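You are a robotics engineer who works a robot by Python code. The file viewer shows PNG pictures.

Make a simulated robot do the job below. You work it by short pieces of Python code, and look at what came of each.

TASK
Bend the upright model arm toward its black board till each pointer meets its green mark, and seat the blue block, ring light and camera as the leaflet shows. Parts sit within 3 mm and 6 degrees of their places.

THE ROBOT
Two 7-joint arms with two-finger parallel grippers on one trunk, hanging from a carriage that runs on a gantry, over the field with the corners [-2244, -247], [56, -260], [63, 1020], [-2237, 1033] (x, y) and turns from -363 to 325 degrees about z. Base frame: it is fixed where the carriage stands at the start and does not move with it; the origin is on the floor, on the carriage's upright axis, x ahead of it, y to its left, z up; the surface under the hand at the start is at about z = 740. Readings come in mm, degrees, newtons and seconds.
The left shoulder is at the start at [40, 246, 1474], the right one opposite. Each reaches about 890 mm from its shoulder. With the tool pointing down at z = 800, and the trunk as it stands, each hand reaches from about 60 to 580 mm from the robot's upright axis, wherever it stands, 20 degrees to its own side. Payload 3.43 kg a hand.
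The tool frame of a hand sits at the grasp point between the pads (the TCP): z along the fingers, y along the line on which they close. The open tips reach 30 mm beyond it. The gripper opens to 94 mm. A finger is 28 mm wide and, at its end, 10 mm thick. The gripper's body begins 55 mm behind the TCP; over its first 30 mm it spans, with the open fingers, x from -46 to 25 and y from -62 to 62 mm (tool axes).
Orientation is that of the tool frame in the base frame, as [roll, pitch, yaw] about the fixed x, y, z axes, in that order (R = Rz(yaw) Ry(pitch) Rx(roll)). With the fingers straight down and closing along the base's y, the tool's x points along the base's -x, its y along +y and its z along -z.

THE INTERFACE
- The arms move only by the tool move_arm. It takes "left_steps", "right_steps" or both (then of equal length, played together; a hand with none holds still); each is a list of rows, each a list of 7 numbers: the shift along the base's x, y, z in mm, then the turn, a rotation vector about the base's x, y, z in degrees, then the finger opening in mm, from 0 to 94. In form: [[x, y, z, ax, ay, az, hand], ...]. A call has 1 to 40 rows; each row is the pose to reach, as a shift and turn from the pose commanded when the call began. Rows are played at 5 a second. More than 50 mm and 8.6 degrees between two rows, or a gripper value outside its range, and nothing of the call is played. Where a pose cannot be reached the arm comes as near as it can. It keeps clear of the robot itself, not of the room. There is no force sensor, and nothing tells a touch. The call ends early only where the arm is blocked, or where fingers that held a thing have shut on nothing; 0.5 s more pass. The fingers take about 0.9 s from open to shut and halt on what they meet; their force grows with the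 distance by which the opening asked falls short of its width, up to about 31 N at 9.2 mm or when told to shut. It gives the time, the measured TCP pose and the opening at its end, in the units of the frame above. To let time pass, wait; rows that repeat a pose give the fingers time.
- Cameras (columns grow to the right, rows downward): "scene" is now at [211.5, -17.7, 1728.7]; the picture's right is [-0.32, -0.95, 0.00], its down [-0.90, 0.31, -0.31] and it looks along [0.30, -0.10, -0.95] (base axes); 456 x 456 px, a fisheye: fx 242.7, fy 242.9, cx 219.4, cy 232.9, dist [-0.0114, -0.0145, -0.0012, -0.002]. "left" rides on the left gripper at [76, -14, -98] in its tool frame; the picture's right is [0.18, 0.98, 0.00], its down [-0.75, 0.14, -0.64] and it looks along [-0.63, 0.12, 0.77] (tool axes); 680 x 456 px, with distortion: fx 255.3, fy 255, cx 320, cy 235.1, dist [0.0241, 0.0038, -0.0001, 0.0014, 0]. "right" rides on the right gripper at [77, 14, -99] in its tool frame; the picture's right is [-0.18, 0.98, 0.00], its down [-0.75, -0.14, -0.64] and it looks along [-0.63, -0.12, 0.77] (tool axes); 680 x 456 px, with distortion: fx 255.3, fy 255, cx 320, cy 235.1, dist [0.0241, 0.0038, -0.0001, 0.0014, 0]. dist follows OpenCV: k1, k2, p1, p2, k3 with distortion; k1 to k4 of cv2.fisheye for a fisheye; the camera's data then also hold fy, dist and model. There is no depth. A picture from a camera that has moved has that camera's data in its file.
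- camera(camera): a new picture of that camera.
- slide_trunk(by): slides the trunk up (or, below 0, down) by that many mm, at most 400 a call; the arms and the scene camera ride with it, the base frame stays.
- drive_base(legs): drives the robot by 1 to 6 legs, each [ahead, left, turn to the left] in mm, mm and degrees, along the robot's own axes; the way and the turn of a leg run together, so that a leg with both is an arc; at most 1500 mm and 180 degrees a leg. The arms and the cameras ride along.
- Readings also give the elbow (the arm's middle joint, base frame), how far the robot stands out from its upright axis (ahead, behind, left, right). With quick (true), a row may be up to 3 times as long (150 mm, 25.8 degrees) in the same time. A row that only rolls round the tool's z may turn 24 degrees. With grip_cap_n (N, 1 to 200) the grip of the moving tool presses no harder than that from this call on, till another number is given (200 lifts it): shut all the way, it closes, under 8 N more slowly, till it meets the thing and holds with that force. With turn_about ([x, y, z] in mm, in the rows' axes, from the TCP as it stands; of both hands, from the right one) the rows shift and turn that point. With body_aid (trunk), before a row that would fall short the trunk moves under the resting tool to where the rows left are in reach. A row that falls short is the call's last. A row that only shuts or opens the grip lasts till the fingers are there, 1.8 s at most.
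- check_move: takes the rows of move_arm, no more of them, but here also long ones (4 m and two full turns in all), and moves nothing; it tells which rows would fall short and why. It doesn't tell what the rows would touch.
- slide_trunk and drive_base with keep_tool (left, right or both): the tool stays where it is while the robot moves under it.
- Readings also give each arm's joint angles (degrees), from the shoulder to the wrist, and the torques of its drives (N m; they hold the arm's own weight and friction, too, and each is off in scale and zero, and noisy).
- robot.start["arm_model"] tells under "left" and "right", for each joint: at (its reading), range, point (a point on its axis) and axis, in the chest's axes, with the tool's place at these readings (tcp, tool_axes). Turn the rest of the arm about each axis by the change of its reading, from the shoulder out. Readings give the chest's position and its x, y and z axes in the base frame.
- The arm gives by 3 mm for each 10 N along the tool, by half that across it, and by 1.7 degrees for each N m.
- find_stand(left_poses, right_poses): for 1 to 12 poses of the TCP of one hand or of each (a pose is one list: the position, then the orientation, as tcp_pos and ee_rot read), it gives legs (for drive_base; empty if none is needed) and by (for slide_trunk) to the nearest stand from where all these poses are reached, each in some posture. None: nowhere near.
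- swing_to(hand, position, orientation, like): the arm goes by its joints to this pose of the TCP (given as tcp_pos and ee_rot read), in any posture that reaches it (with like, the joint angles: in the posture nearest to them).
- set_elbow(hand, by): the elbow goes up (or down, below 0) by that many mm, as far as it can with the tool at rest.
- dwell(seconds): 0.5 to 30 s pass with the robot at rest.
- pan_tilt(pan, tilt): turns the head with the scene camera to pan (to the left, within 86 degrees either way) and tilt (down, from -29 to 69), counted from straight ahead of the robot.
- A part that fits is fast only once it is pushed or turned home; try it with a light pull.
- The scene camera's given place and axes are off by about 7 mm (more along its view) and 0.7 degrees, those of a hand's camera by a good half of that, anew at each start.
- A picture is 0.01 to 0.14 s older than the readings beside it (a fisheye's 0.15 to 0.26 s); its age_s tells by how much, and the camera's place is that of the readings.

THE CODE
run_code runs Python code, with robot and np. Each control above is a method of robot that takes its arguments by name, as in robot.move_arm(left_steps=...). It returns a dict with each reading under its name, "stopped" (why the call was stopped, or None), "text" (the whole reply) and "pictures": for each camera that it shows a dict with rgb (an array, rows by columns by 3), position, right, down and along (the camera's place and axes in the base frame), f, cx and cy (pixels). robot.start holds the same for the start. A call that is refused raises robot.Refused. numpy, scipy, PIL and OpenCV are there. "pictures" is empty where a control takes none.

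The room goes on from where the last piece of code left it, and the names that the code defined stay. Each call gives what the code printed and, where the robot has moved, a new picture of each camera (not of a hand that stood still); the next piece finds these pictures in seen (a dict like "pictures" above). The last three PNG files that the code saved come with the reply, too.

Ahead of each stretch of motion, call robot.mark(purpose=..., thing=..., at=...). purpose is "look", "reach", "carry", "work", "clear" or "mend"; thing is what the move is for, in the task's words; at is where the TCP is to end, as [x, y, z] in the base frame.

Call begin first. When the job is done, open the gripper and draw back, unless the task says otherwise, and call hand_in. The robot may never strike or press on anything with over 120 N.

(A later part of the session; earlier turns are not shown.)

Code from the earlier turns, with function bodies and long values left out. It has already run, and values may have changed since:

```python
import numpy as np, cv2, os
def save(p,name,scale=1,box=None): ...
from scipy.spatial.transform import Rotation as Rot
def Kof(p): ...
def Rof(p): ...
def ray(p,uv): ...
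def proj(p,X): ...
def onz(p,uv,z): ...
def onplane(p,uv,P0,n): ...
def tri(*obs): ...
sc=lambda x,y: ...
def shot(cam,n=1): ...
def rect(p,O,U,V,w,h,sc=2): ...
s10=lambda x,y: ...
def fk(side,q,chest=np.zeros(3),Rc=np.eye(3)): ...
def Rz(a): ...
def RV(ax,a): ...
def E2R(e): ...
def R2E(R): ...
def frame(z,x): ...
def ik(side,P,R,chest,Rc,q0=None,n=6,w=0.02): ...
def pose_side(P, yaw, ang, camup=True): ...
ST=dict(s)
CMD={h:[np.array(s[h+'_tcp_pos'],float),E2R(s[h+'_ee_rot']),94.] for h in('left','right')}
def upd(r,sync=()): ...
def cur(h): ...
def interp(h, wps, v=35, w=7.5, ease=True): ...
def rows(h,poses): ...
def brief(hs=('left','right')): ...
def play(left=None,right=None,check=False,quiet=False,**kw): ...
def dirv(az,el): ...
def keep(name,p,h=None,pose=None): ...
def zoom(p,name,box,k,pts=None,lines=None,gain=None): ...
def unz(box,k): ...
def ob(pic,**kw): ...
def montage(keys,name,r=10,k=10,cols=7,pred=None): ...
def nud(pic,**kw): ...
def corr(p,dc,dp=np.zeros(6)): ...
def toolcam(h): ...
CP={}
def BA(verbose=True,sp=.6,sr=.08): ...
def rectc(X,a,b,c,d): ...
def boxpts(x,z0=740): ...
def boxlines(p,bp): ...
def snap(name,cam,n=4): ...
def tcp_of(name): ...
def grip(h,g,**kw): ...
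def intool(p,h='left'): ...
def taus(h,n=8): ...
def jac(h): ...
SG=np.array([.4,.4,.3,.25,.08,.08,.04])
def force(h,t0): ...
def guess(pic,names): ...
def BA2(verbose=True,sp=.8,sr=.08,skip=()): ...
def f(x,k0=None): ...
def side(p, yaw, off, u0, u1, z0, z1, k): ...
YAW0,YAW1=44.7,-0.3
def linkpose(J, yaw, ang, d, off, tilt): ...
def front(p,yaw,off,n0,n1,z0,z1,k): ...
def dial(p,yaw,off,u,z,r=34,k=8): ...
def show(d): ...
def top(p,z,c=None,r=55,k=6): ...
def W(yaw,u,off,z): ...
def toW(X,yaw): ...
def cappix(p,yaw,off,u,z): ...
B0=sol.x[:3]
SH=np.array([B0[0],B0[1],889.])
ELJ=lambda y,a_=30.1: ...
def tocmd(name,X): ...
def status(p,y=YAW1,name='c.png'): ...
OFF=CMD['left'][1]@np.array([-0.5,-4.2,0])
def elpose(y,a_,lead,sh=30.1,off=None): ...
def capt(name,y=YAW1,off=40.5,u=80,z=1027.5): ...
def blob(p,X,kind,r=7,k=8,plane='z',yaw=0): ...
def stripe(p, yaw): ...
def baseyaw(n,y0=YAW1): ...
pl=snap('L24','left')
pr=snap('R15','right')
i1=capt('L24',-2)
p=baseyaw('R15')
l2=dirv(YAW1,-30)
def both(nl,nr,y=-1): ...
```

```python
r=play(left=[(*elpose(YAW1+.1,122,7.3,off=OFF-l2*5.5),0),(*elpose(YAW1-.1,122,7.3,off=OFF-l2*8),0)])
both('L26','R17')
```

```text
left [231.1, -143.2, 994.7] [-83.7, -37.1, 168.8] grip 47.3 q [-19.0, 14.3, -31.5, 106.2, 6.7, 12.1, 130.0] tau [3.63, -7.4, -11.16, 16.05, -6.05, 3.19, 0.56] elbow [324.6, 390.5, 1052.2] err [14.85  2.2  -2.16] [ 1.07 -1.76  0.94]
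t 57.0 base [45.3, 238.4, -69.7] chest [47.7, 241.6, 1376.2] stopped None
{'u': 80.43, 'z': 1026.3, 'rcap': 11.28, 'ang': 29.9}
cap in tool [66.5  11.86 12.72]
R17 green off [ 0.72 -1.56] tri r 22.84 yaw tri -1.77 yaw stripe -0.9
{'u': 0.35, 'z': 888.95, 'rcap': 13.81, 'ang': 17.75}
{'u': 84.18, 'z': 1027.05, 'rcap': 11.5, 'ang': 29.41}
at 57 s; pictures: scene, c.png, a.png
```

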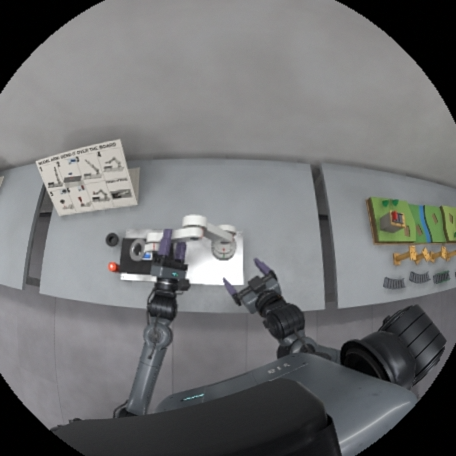

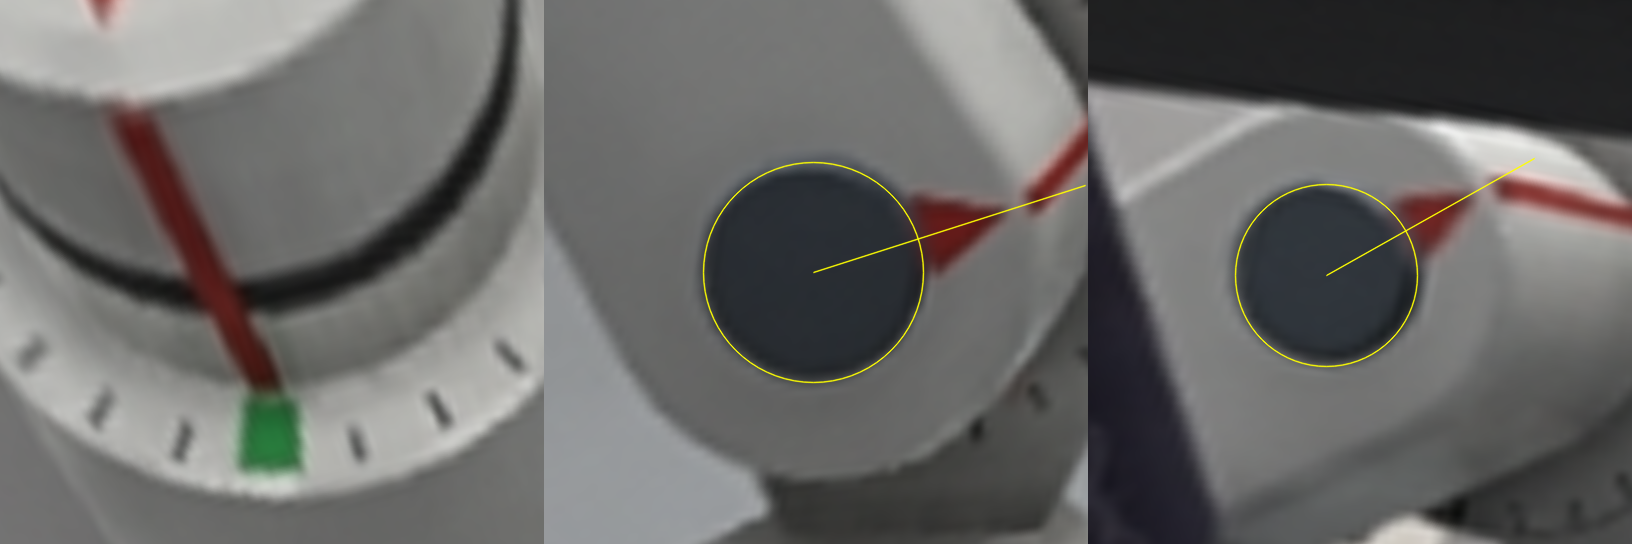

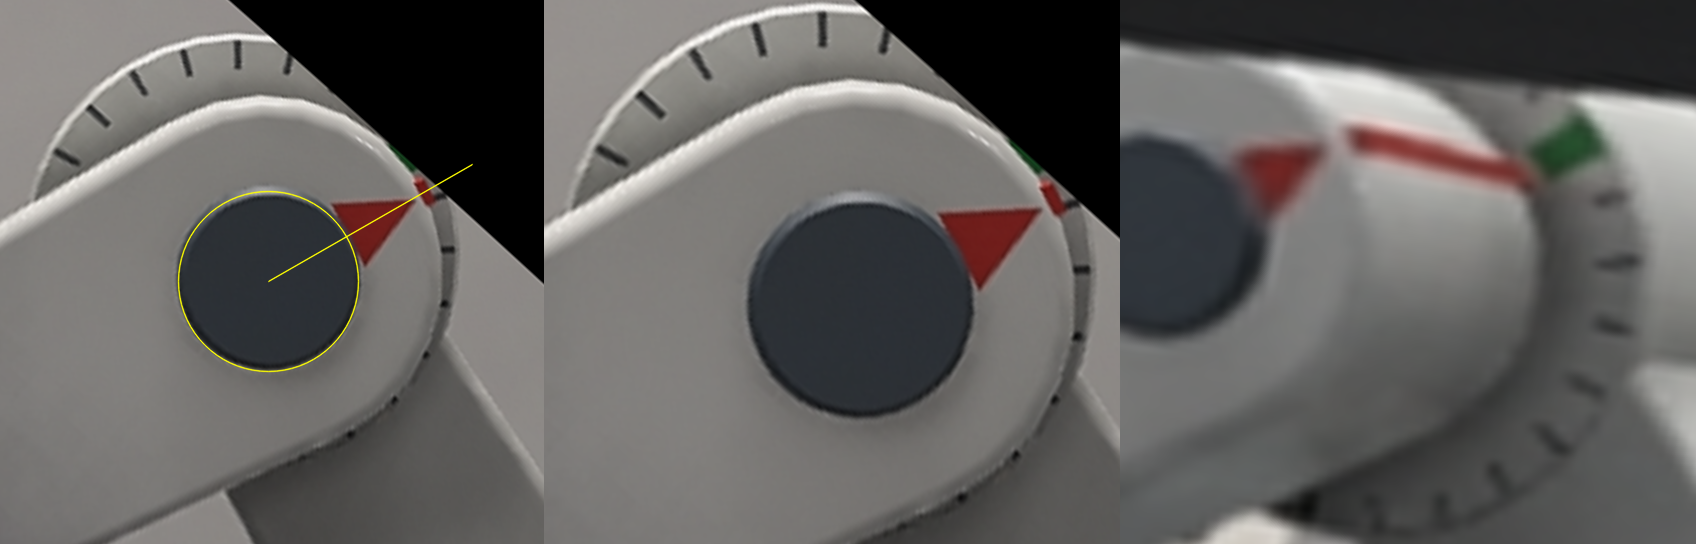

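```python
GD=[([17.4,-5.3,-31.0,95.7,11.2,-113.7,20.9],[13.92,-5.62,0.73,9.69,-0.05,0.0,-0.03]),([24.4,-10.2,49.9,91.9,-38.0,-70.6,-18.4],[15.15,3.76,-4.3,9.64,-0.36,0.85,0.03]),
([26.7,10.2,14.9,56.8,-22.2,-84.6,-16.2],[17.35,5.84,0.73,10.13,-0.11,-0.08,-0.01]),([29.4,12.3,10.0,43.8,-20.5,-74.1,-19.5],[17.71,5.29,0.88,9.69,-0.02,-0.05,0.02]),
([40.4,12.5,7.7,36.4,-19.9,-77.5,-19.5],[20.95,4.52,1.04,9.65,-0.12,-0.09,-0.01]),([46.2,11.9,7.4,35.0,-19.6,-81.9,-20.3],[22.01,4.56,0.79,10.05,-0.14,-0.13,0.01]),
([6.2,-4.5,-3.5,94.6,-20.1,-101.8,-87.0],[11.62,-2.0,-0.49,10.26,-0.05,-0.1,-0.03]),([-7.8,76.7,-33.8,134.3,-5.8,-9.2,51.7],[6.69,10.56,6.54,6.44,1.45,0.69,-0.05]),
([-8.5,23.3,-46.9,126.8,23.3,-24.9,33.3],[4.36,0.01,1.87,11.05,-0.01,1.17,0.04]),([5.4,-5.3,-2.7,97.1,-21.0,-104.0,-86.9],[11.94,-1.81,-1.12,9.68,0.04,-0.14,0.0])]
def greg(q):
    def hz(q):
        P,R,pts=fk('left',q);return np.array([pts[3][2],pts[4][2],pts[5][2],(P-R[:,2]*100)[2]])*9.81/1000
    q=np.array(q,float);return np.c_[np.array([(hz(q+.01*np.eye(7)[i])-hz(q))/np.radians(.01) for i in range(7)]),np.eye(7)]
A_=np.vstack([greg(q)/SG[:,None] for q,t in GD]);b_=np.hstack([np.array(t)/SG for q,t in GD]);gm=np.linalg.lstsq(A_,b_,rcond=None)[0];print(gm,np.std(A_@gm-b_))
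def wrench(q=None,t=None):
    sv=ST['left_joint angles']
    if q is None: q,t=sv,ST['left_joint torques']
    ST['left_joint angles']=q;J=jac('left');ST['left_joint angles']=sv
    return np.linalg.lstsq(J.T/SG[:,None],(np.array(t)-greg(q)@gm)/SG,rcond=None)[0]
for q,t,P in[([-11.9,24.4,-41.4,124.5,16.8,-17.3,63.6],[-0.08,1.01,-0.59,8.57,-0.56,0.23,0.78],(222,-147,1074)),([-17.9,16.4,-31.9,107.2,6.4,11.1,126.8],[1.26,-3.28,-5.71,10.24,-2.92,1.16,0.47],(232,-145,1000)),([-18.9,14.5,-31.4,106.2,6.6,12.3,130.0],[2.82,-5.17,-7.63,12.51,-4.05,1.92,0.54],(230,-143,994)),(None,None,(230,-143,994))]:
    w=wrench(q,t);print(w,'about elbow',w[3:]+np.cross(P-ELJ(YAW1,31),w[:3])/1000,'about shoulder',w[3:]+np.cross(P-SH,w[:3])/1000)
for n in('L25','L26'):
    a1=dial(CP[n],-.5,12,0,889)[0];a2=dial(CP[n],-.5,40.5,80,1027.5)[0];show(a1);show(a2);print(np.degrees(np.arctan2(a2['u']-a1['u'],a2['z']-a1['z'])))
save(side(CP['L26'],-.5,11,-45,130,845,1070,5),'a.png')
```

```text
[ 2.73  1.48 -0.15  1.42 -0.19  0.42  0.05  1.46 -0.07 -0.06 -0.  ] 0.8039610955616739
[-1.65  6.27 -6.53 -0.2   0.83 -0.05] about elbow [-0.76  1.1   0.35] about shoulder [-1.61  1.41  0.86]
[-12.44  -1.04  -4.2   -0.57   0.59   0.28] about elbow [-0.77  1.18  0.73] about shoulder [-0.63 -0.18  0.64]
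[-15.13  -2.76  -0.04  -0.6    0.61  -0.18] about elbow [-0.69  1.1   0.3 ] about shoulder [-0.31 -0.97  0.06]
[-20.99  -0.76   6.48  -0.55   0.59  -0.64] about elbow [-0.3   0.87  0.21] about shoulder [-0.2  -2.54  0.14]
{'u': -0.41, 'z': 892.22, 'rcap': 14.13, 'ang': 16.85}
{'u': 82.01, 'z': 1028.37, 'rcap': 11.21, 'ang': 29.72}
31.189108108937724
{'u': -1.85, 'z': 889.87, 'rcap': 14.19, 'ang': 16.69}
{'u': 80.87, 'z': 1026.4, 'rcap': 11.23, 'ang': 29.84}
31.210589564030663
at 57 s; pictures: a.png
```

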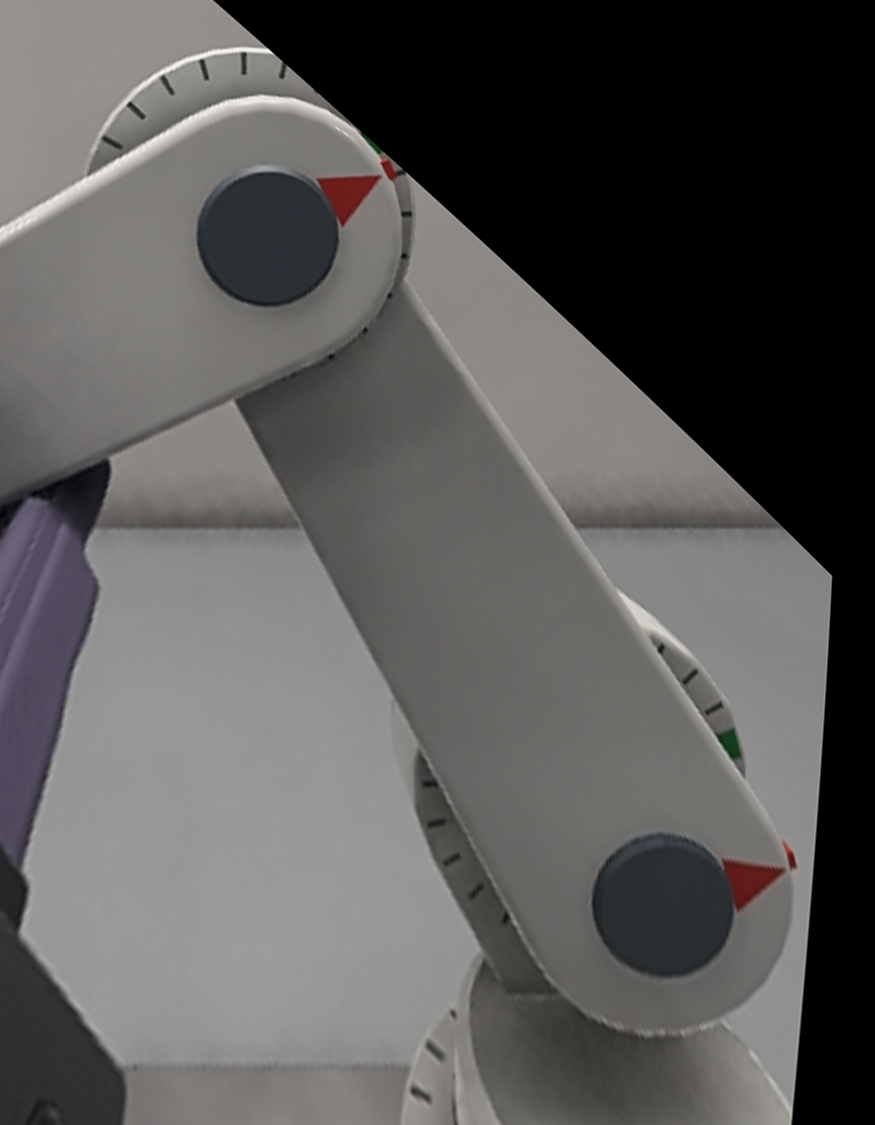

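```python
r=play(left=[(*elpose(YAW1-.1,122.3,7.3,off=OFF-l2*10.5),0),(*elpose(YAW1-.1,122.6,7.3,off=OFF-l2*12.8),0)])
def both(nl,nr,y=-.5):
    pl=snap(nl,'left');pr=snap(nr,'right');w=wrench();P=cur('left')[0]
    print(w,'about elbow',w[3:]+np.cross(P-ELJ(YAW1),w[:3])/1000,'about shoulder',w[3:]+np.cross(P-SH,w[:3])/1000)
    p=baseyaw(nr)
    for q in(pl,p):
        a1=dial(q,y,12,0,889)[0];a2=dial(q,y,40.5,80,1027.5)[0];show(a1);show(a2);print('link1',np.degrees(np.arctan2(a2['u']-a1['u'],a2['z']-a1['z'])))
    save(np.hstack([top(p,810,B0+[0,20,0],r=34,k=8),side(p,y,-15,-45,23,855,923,8),side(p,y,12,44,116,993,1061,8)]),'a.png')
both('L27','R18')
```

```text
left [229.3, -143.1, 996.4] [-83.6, -37.3, 168.8] grip 47.6 q [-18.8, 14.4, -32.3, 106.4, 7.7, 11.9, 130.1] tau [3.56, -7.14, -12.22, 15.53, -6.37, 2.95, 0.58] elbow [326.2, 387.1, 1055.4] err [17.6   2.28 -2.24] [ 1.03 -2.14  0.99]
t 57.7 base [45.2, 238.4, -69.7] chest [48.1, 241.7, 1376.6] stopped None
[-22.37  -1.3    5.5   -0.5    0.6   -0.63] about elbow [-0.31  0.95  0.25] about shoulder [-0.13 -2.59  0.14]
R18 green off [ 0.82 -1.59] tri r 22.84 yaw tri -1.56 yaw stripe -0.79
{'u': -1.56, 'z': 888.58, 'rcap': 14.2, 'ang': 16.1}
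{'u': 79.4, 'z': 1026.37, 'rcap': 11.29, 'ang': 29.5}
link1 30.43682459508212
{'u': 0.41, 'z': 888.95, 'rcap': 13.8, 'ang': 16.99}
{'u': 82.29, 'z': 1027.86, 'rcap': 11.44, 'ang': 29.5}
link1 30.5170706972187
at 58 s; pictures: scene, a.png
```

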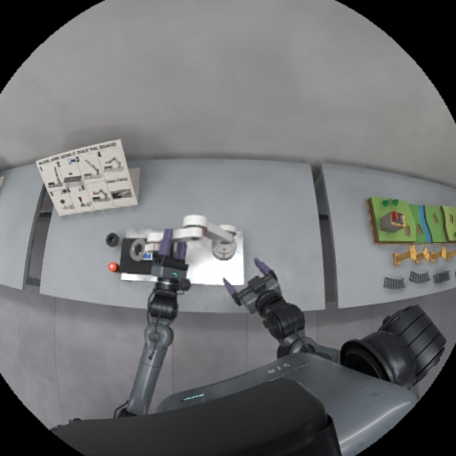

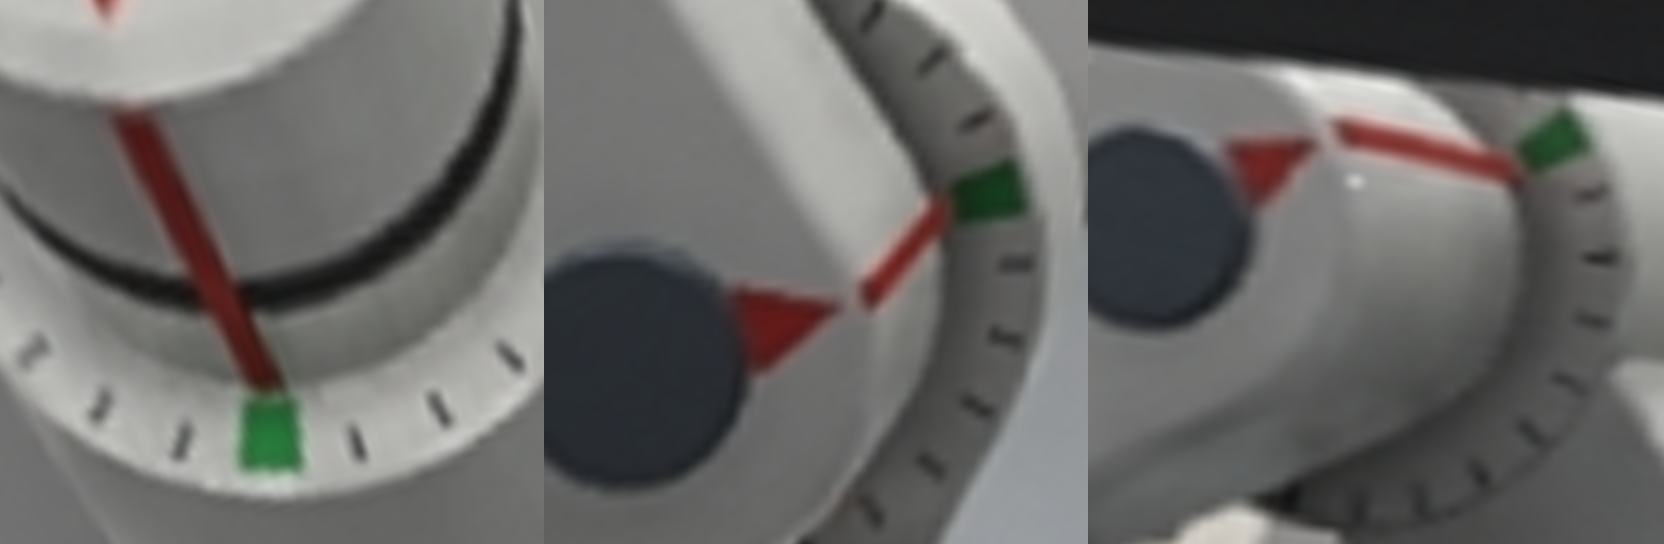

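```python
Pa,Ra=elpose(YAW1-.1,124.2,7.3,off=OFF-l2*14.2)
Pu=Pa+np.array([15.3,2.8,-1.0]);Ru=Rot.from_rotvec([.9,-2,.9],degrees=True).as_matrix()@Ra
r=play(left=[(Pa,Ra,0)])
r=play(left=interp('left',[(Pu,Ru,0)],v=8))
both('L28','R19')
```

```text
left [226.2, -142.4, 996.1] [-83.0, -39.1, 168.5] grip 47.6 q [-19.0, 13.7, -32.3, 106.0, 7.5, 12.5, 131.3] tau [2.63, -7.78, -12.67, 15.07, -6.48, 2.8, 0.45] elbow [319.8, 388.8, 1053.8] err [16.78  2.96 -1.61] [ 0.94 -1.88  1.03]
t 58.2 base [45.2, 238.4, -69.7] chest [47.9, 241.7, 1376.6] stopped None
left [226.0, -142.2, 996.4] [-84.3, -38.5, 169.0] grip 46.7 q [-19.2, 14.5, -31.8, 106.9, 7.1, 11.3, 131.0] tau [3.89, -1.85, -1.03, 13.44, -0.59, 2.07, 0.29] elbow [324.6, 389.6, 1052.9] err [ 1.28  0.36 -0.31] [ 0.92 -0.67 -0.18]
t 59.0 base [44.8, 238.4, -69.7] chest [44.6, 239.7, 1377.3] stopped None
[-1.87  2.74  4.32  0.03  0.28 -0.06] about elbow [0.3  0.09 0.18] about shoulder [-0.08 -0.52  0.4 ]
R19 green off [-0.78  0.18] tri r 23.09 yaw tri -1.08 yaw stripe -0.71
{'u': -1.54, 'z': 887.22, 'rcap': 14.31, 'ang': 15.52}
{'u': 78.17, 'z': 1027.07, 'rcap': 11.36, 'ang': 31.32}
link1 29.681748639467003
{'u': 0.57, 'z': 888.59, 'rcap': 13.76, 'ang': 16.03}
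{'u': 80.22, 'z': 1027.75, 'rcap': 11.39, 'ang': 31.19}
link1 29.785214200235025
at 59 s; pictures: scene, right, left, a.png
```

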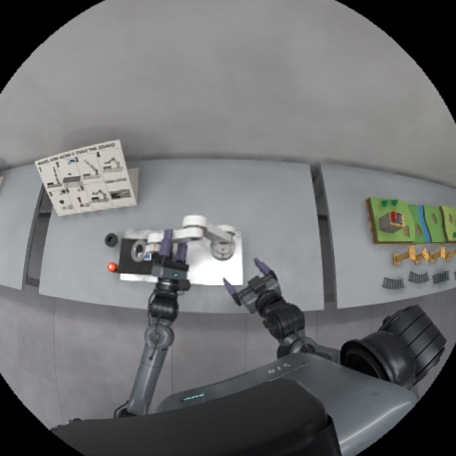

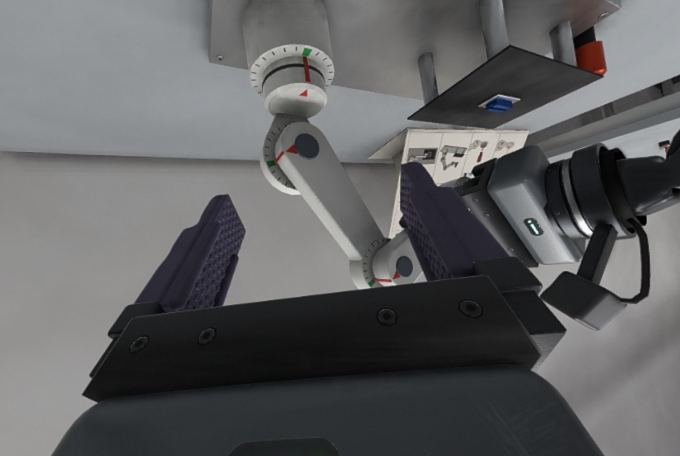

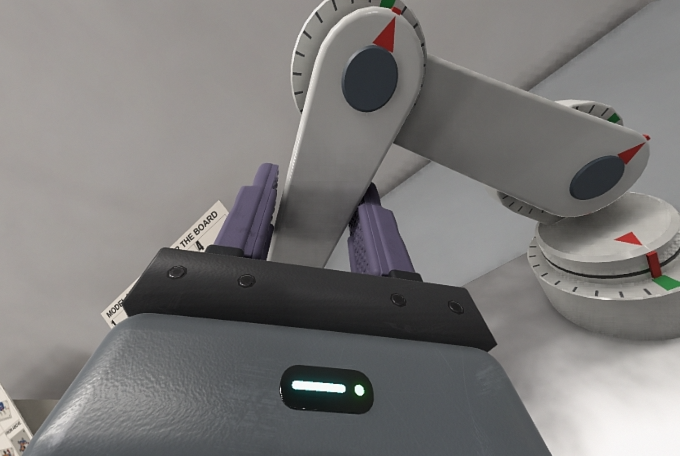

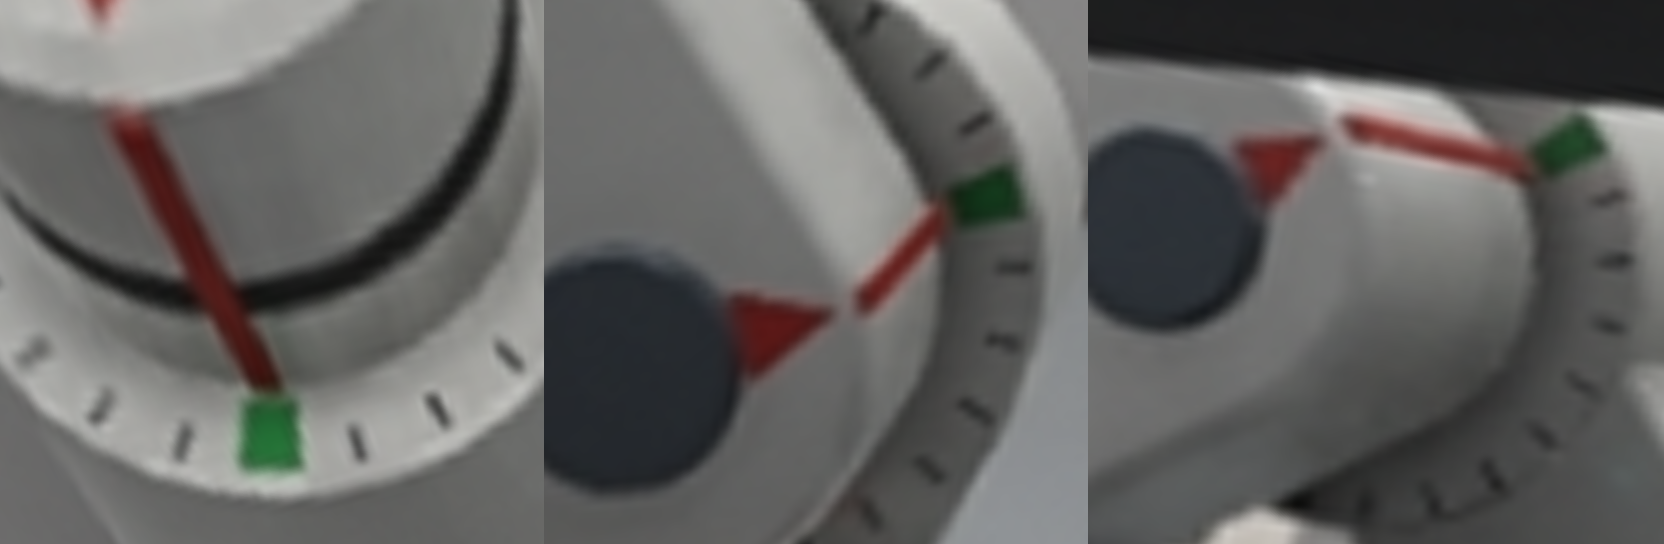

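```python
WR=ELJ(YAW1,29.8)+134*dirv(YAW1,-30.5)
Pp,Rp=linkpose(WR,YAW1,120.5,77,142,8)
robot.mark(purpose='reach',thing='model arm',at=linkpose(WR,YAW1,120.5,77,92,8)[0].tolist())
n_=dirv(YAW1+90,0)
r=grip('left',72,quiet=True)
P,R,_=CMD['left']
lp=interp('left',[(P+n_*45,R,72),((P+n_*85)*.7+Pp*.3,Rp,66),(Pp,Rp,50)],v=22)
r=play(left=lp)
pl=snap('L29','left');pr=snap('R20','right');baseyaw('R20')
d_,im=dial(pl,YAW1,66,195,960,r=30);show(d_)
save(side(pl,YAW1,66,130,340,870,1020,6),'a.png')
save(np.hstack([im,side(pl,YAW1,39,165,225,930,990,8)]),'b.png')
```

```text
left [347.5, -45.5, 921.0] [-85.4, -30.1, 170.3] grip 50.2 q [-27.9, 28.7, -22.1, 99.5, 7.4, 30.4, 136.2] tau [1.23, 4.83, 2.79, 9.39, 0.5, 1.09, 0.02] elbow [393.2, 447.0, 1093.8] err [-1.24 -0.64  0.25] [ 0.06 -0.08 -0.18]
t 62.4 base [45.2, 238.4, -69.7] chest [44.5, 239.7, 1377.5] stopped None
R20 green off [-1.01  0.13] tri r 23.16 yaw tri -1.18 yaw stripe -0.89
{'u': 201.02, 'z': 959.29, 'rcap': 8.7, 'ang': 89.71}
at 62 s; pictures: scene, left, a.png, b.png
```

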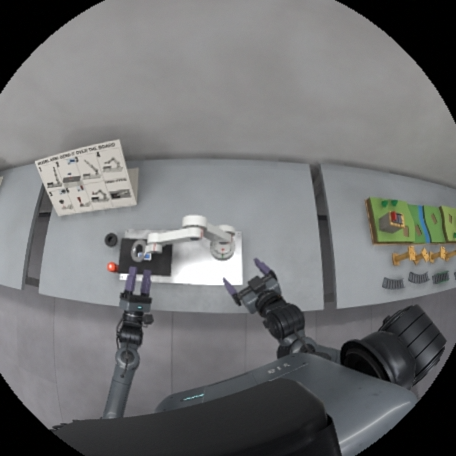

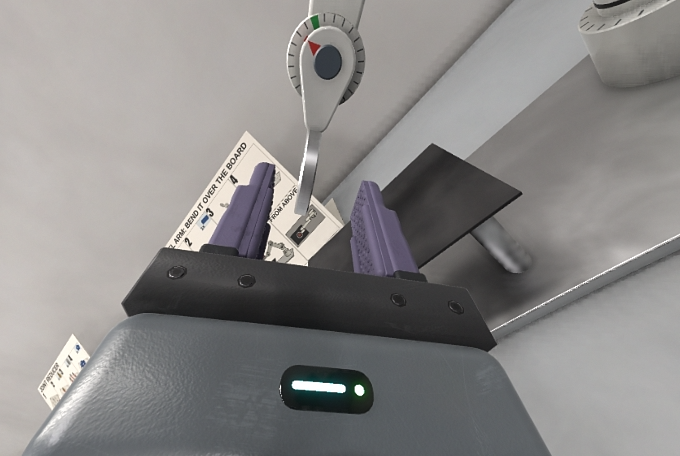

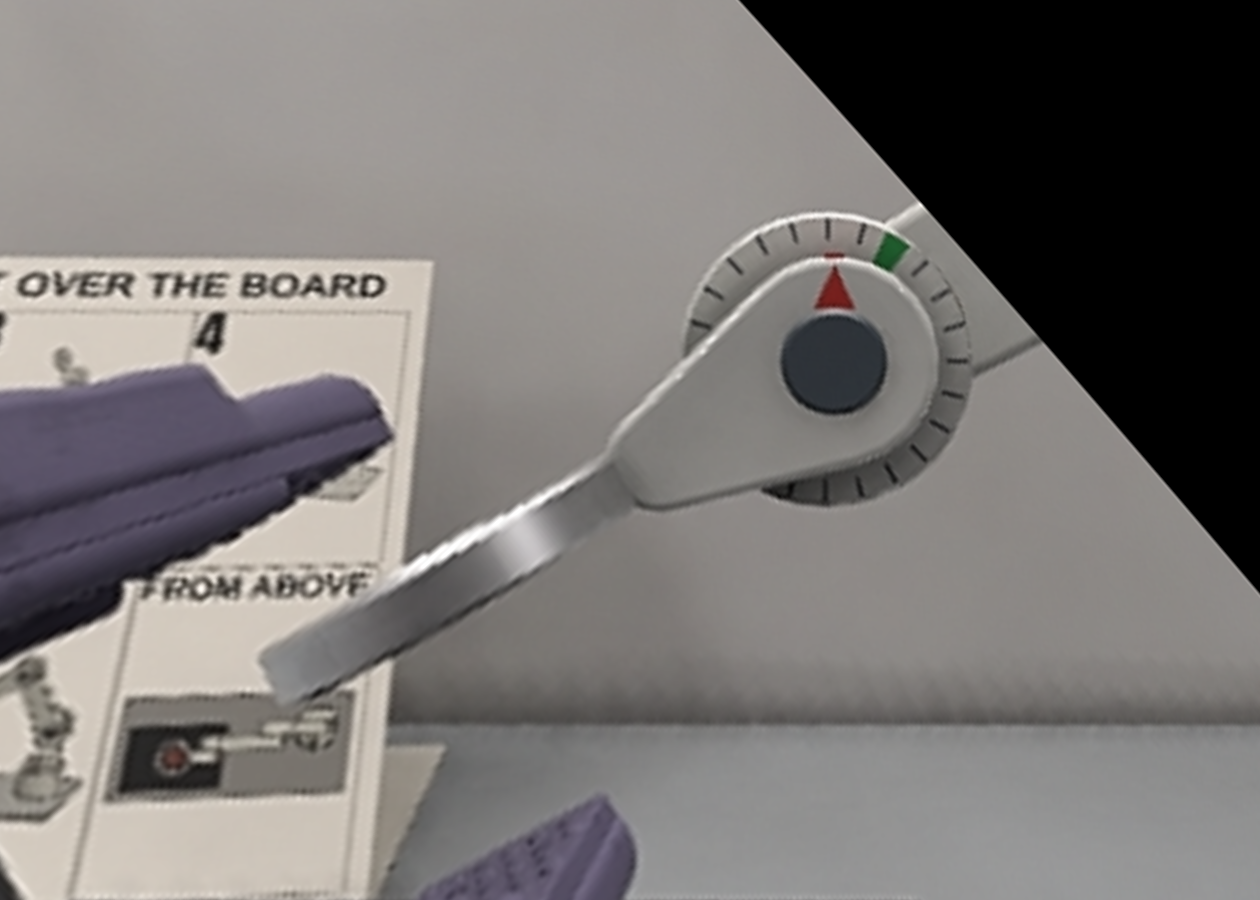

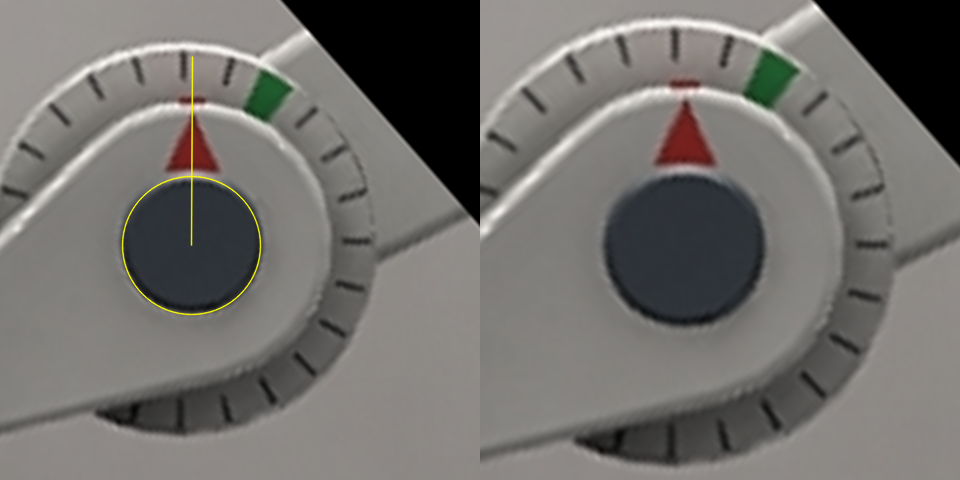

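```python
Xc,xt=tocmd('L29',W(YAW1,d_['u'],66,d_['z']));w_=toW(Xc,YAW1);print(xt,w_)
WR=W(YAW1,w_[0],0,w_[2])
Pg,Rg=linkpose(WR,YAW1,119.7,74,93,8)
r=play(left=interp('left',[(Pg,Rg,26)],v=17))
pl=snap('L30','left');d_,im=dial(pl,YAW1,66,200,960,r=30);show(d_)
Xc,xt=tocmd('L30',W(YAW1,d_['u'],66,d_['z']));print(xt,toW(Xc,YAW1))
save(rect(intool(pl),(110,-50,14),(0,1,0),(-1,0,-np.tan(np.radians(8))),100,150,6),'a.png')
ps=snap('S9','scene');zoom(ps,'b.png',(105,215,205,305),9)
```

```text
[60.5  -3.98 84.31] [201.61  66.93 960.54]
left [352.1, -94.8, 925.8] [-85.3, -29.5, 170.5] grip 26.3 q [-21.0, 26.1, -22.9, 96.7, 5.4, 26.5, 135.6] tau [2.83, 4.51, 2.76, 10.14, 0.65, 1.16, -0.06] elbow [388.2, 416.6, 1078.7] err [-0.96 -0.91  1.92] [-0.12  0.14  0.07]
t 63.4 base [45.2, 238.4, -69.7] chest [44.7, 239.7, 1377.5] stopped None
{'u': 199.95, 'z': 959.99, 'rcap': 8.74, 'ang': 89.98}
[68.3   2.33 36.39] [201.59  66.47 957.88]
at 63 s; pictures: scene, left, a.png, b.png
```

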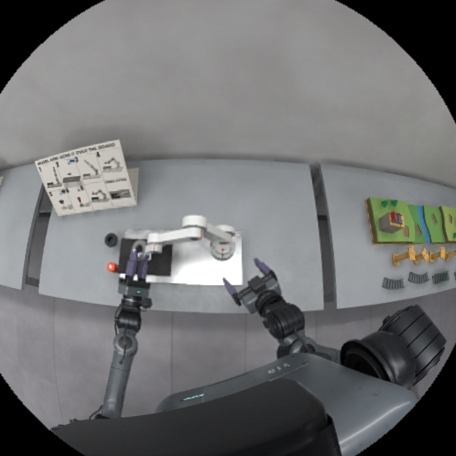

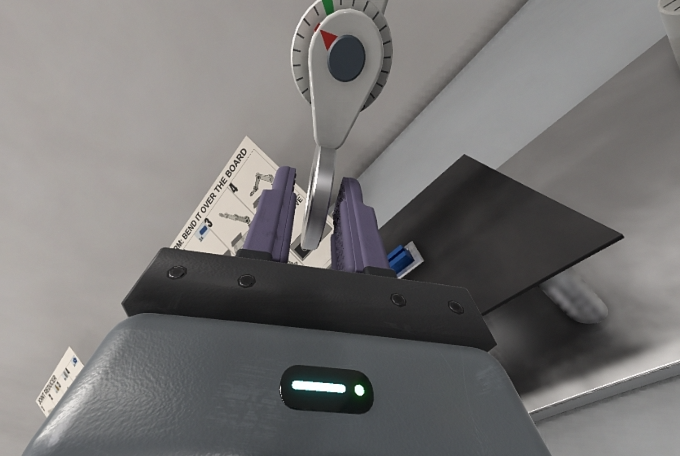

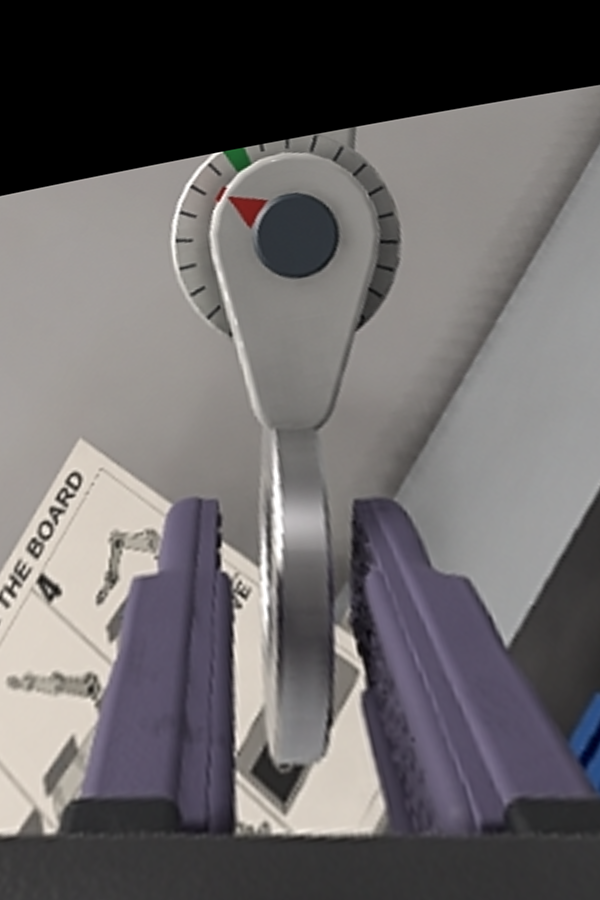

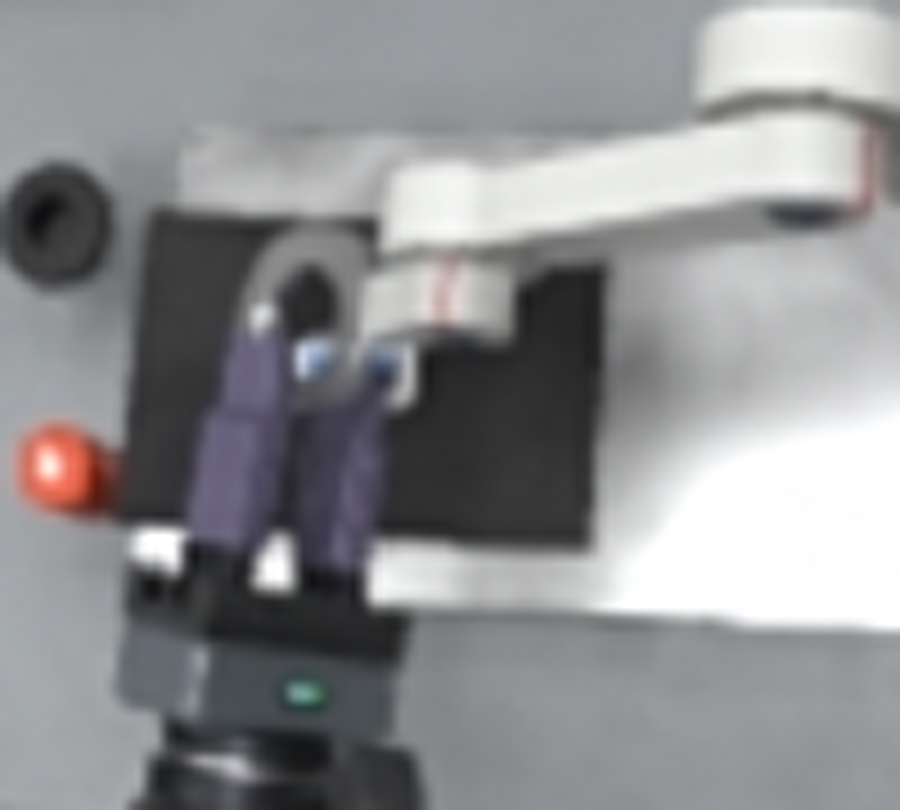

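```python
WR=W(YAW1,201.6,0,958.7)
def wpose(a_,lead=0,d=(0,0,0)): return linkpose(WR,YAW1,a_,74,93,8)[0]+np.array(d),linkpose(WR,YAW1,a_+lead,74,93,8)[1]
robot.mark(purpose='work',thing='model arm',at=wpose(90)[0].tolist())
r=play(left=[(*wpose(119.6),22),(*wpose(119.6),0)]+[(*wpose(a_,-.8),0) for a_ in np.linspace(119.6,90,9)[1:]])
def wstat(nl,nr):
    pl=snap(nl,'left');pr=snap(nr,'right');w=wrench();P=cur('left')[0]
    print(w,'about wrist',w[3:]+np.cross(P-WR,w[:3])/1000,'elbow',w[3:]+np.cross(P-ELJ(YAW1),w[:3])/1000,'shoulder',w[3:]+np.cross(P-SH,w[:3])/1000)
    p=baseyaw(nr);y=YAW1
    a1=dial(p,y,12,0,889)[0];a2=dial(p,y,40.5,80,1027.5)[0];show(a1);show(a2);print('link1',np.degrees(np.arctan2(a2['u']-a1['u'],a2['z']-a1['z'])))
    d_,im=dial(pl,YAW1,66,200,960,r=30);show(d_);print(tocmd(nl,W(YAW1,d_['u'],66,d_['z']))[1])
    save(np.hstack([top(p,810,B0+[0,20,0],r=34,k=8),side(p,y,-15,-45,23,855,923,8),side(p,y,12,44,116,993,1061,8)]),'a.png')
    save(side(pl,YAW1,66,165,330,925,995,9),'b.png')
wstat('L31','R21')
```

```text
left [362.6, -94.2, 958.4] [-90.1, -0.2, 171.9] grip 10.2 q [-21.0, 35.1, -26.3, 105.9, 10.6, 16.5, 112.4] tau [3.87, 6.32, 3.44, 10.81, 0.78, 1.47, -0.48] elbow [434.5, 422.5, 1098.6] err [-0.16 -0.26 -0.3 ] [0.13 0.98 0.2 ]
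t 66.4 base [45.2, 238.5, -69.7] chest [45.2, 241.1, 1376.0] stopped None
[-0.9   2.53  2.26  0.06 -0.5  -0.01] about wrist [ 0.27 -0.66  0.26] elbow [ 0.44 -0.88  0.56] shoulder [ 0.09 -1.18  0.77]
R21 green off [-0.93  0.06] tri r 23.19 yaw tri -1.36 yaw stripe -0.92
{'u': 0.48, 'z': 888.74, 'rcap': 13.8, 'ang': 15.86}
{'u': 80.04, 'z': 1027.75, 'rcap': 11.34, 'ang': 31.35}
link1 29.783927132695254
{'u': 199.47, 'z': 959.18, 'rcap': 8.63, 'ang': 62.11}
[70.57 -0.4  36.61]
at 66 s; pictures: scene, left, a.png, b.png
```

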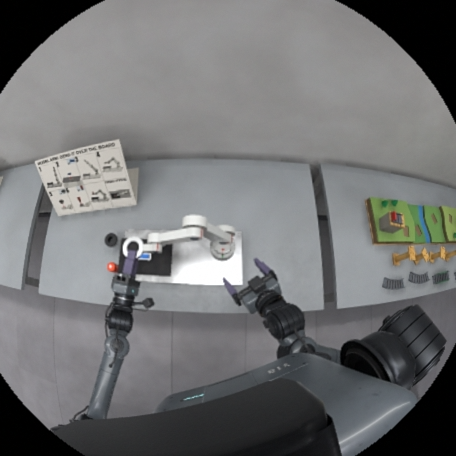

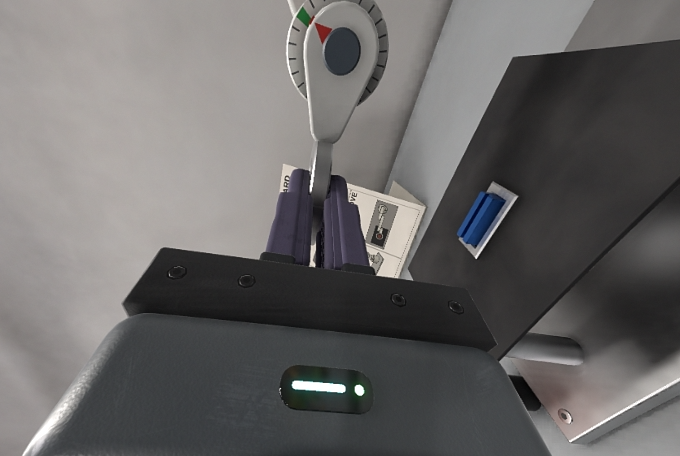

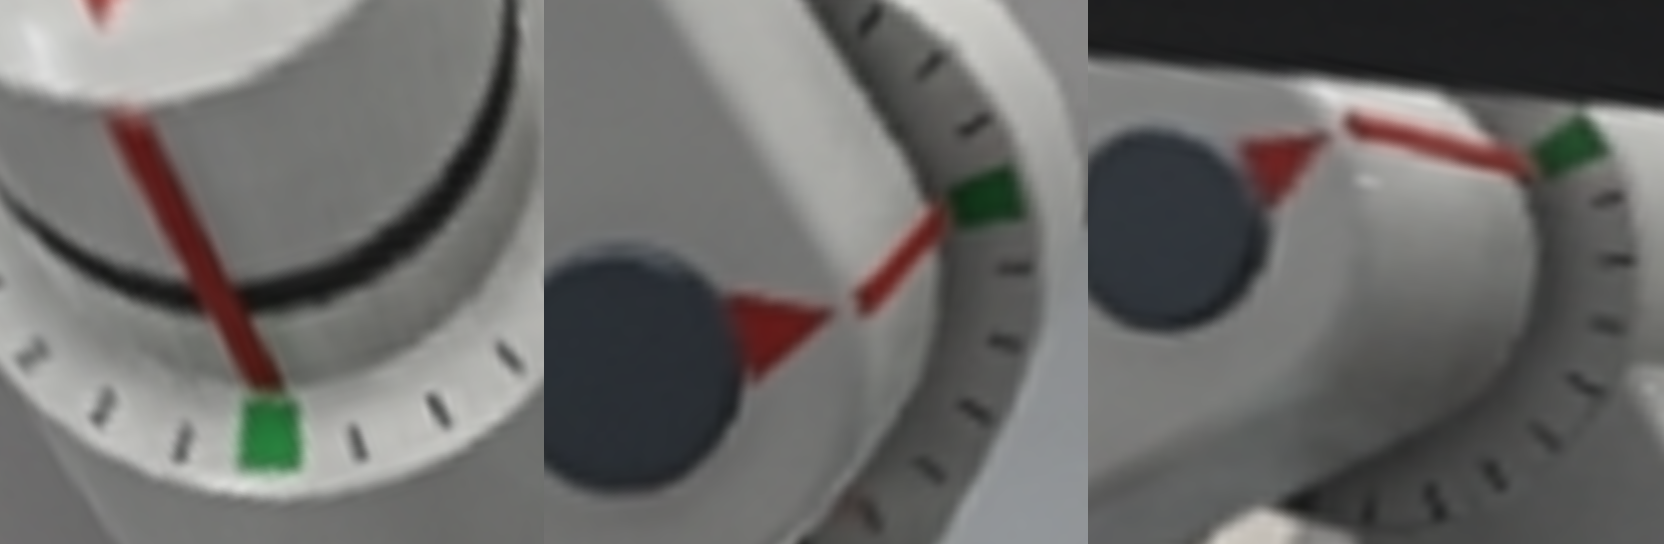

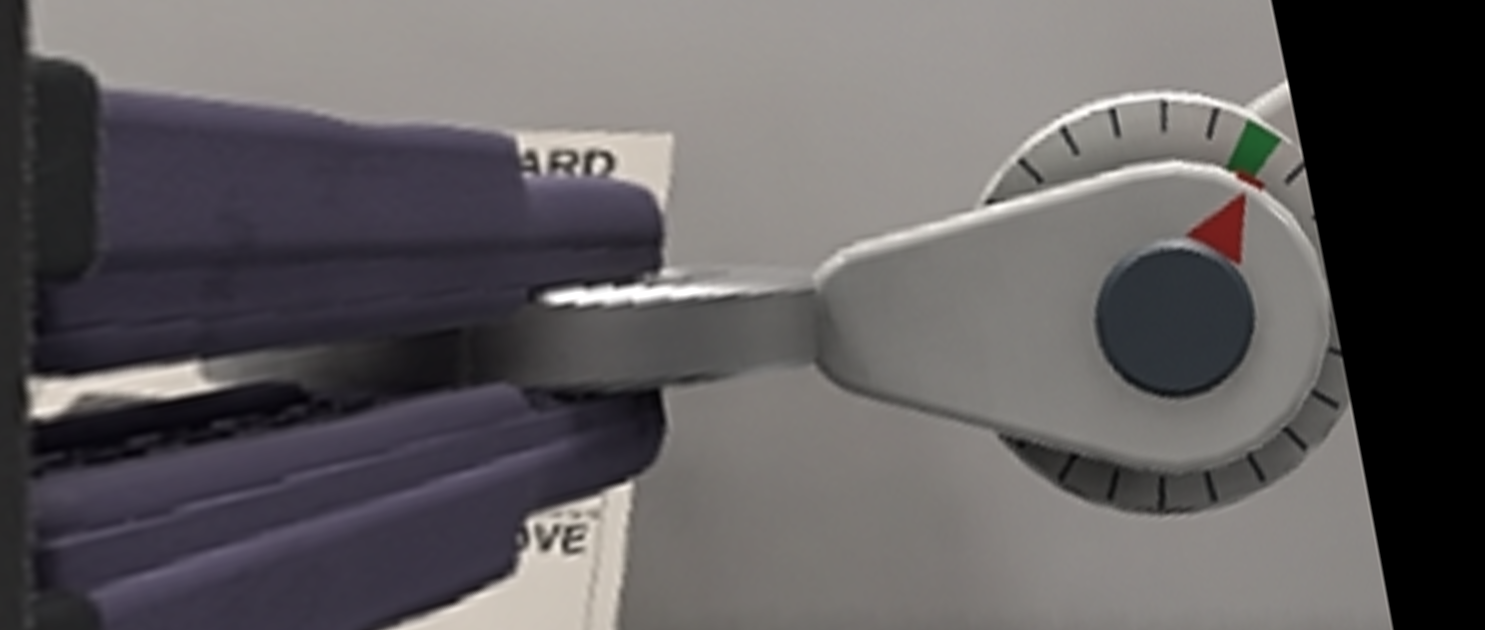

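```python
r=play(left=[(*wpose(88.8,-1.0),0),(*wpose(89.2,-.2),0),(*wpose(89.2,-.2),30)],quiet=True)
robot.mark(purpose='clear',thing='model arm',at=(wpose(89.2)[0]+n_*45).tolist())
P,R,_=CMD['left']
r=play(left=interp('left',[(P+n_*45+[0,0,3],R,45)],v=17))
wstat('L32','R22')
def circ(c,r,n=72,a0=0,a1=360): t=np.radians(np.linspace(a0,a1,n));return np.array(c)+r*np.c_[np.cos(t),np.sin(t),0*t]
save(np.hstack([top(CP[n],761,(539,-211.5),r=40,k=7) for n in('L5','L7','L9')]),'c.png')
```

```text
left [362.1, -51.3, 962.2] [-90.2, 1.1, 171.7] grip 45.5 q [-28.0, 39.1, -25.6, 110.1, 14.2, 18.9, 111.5] tau [1.88, 5.79, 3.5, 9.35, 0.83, 1.04, -0.05] elbow [443.8, 455.0, 1127.5] err [-0.89 -2.36 -0.53] [ 0.04 -0.12  0.  ]
t 68.6 base [45.1, 238.4, -69.7] chest [44.8, 238.2, 1377.1] stopped None
[-0.44 -0.7  -1.78 -0.34 -0.    0.21] about wrist [-0.58  0.13  0.21] elbow [-0.63  0.38  0.13] shoulder [-0.53  0.46  0.07]
R22 green off [-0.88 -0.25] tri r 23.04 yaw tri -1.06 yaw stripe -0.96
{'u': 0.49, 'z': 888.75, 'rcap': 13.81, 'ang': 15.69}
{'u': 80.06, 'z': 1027.87, 'rcap': 11.3, 'ang': 31.28}
link1 29.767495950406516
{'u': 201.6, 'z': 959.37, 'rcap': 8.61, 'ang': 60.96}
[62.87  2.35 79.37]
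at 69 s; pictures: scene, left, a.png, b.png, c.png
```

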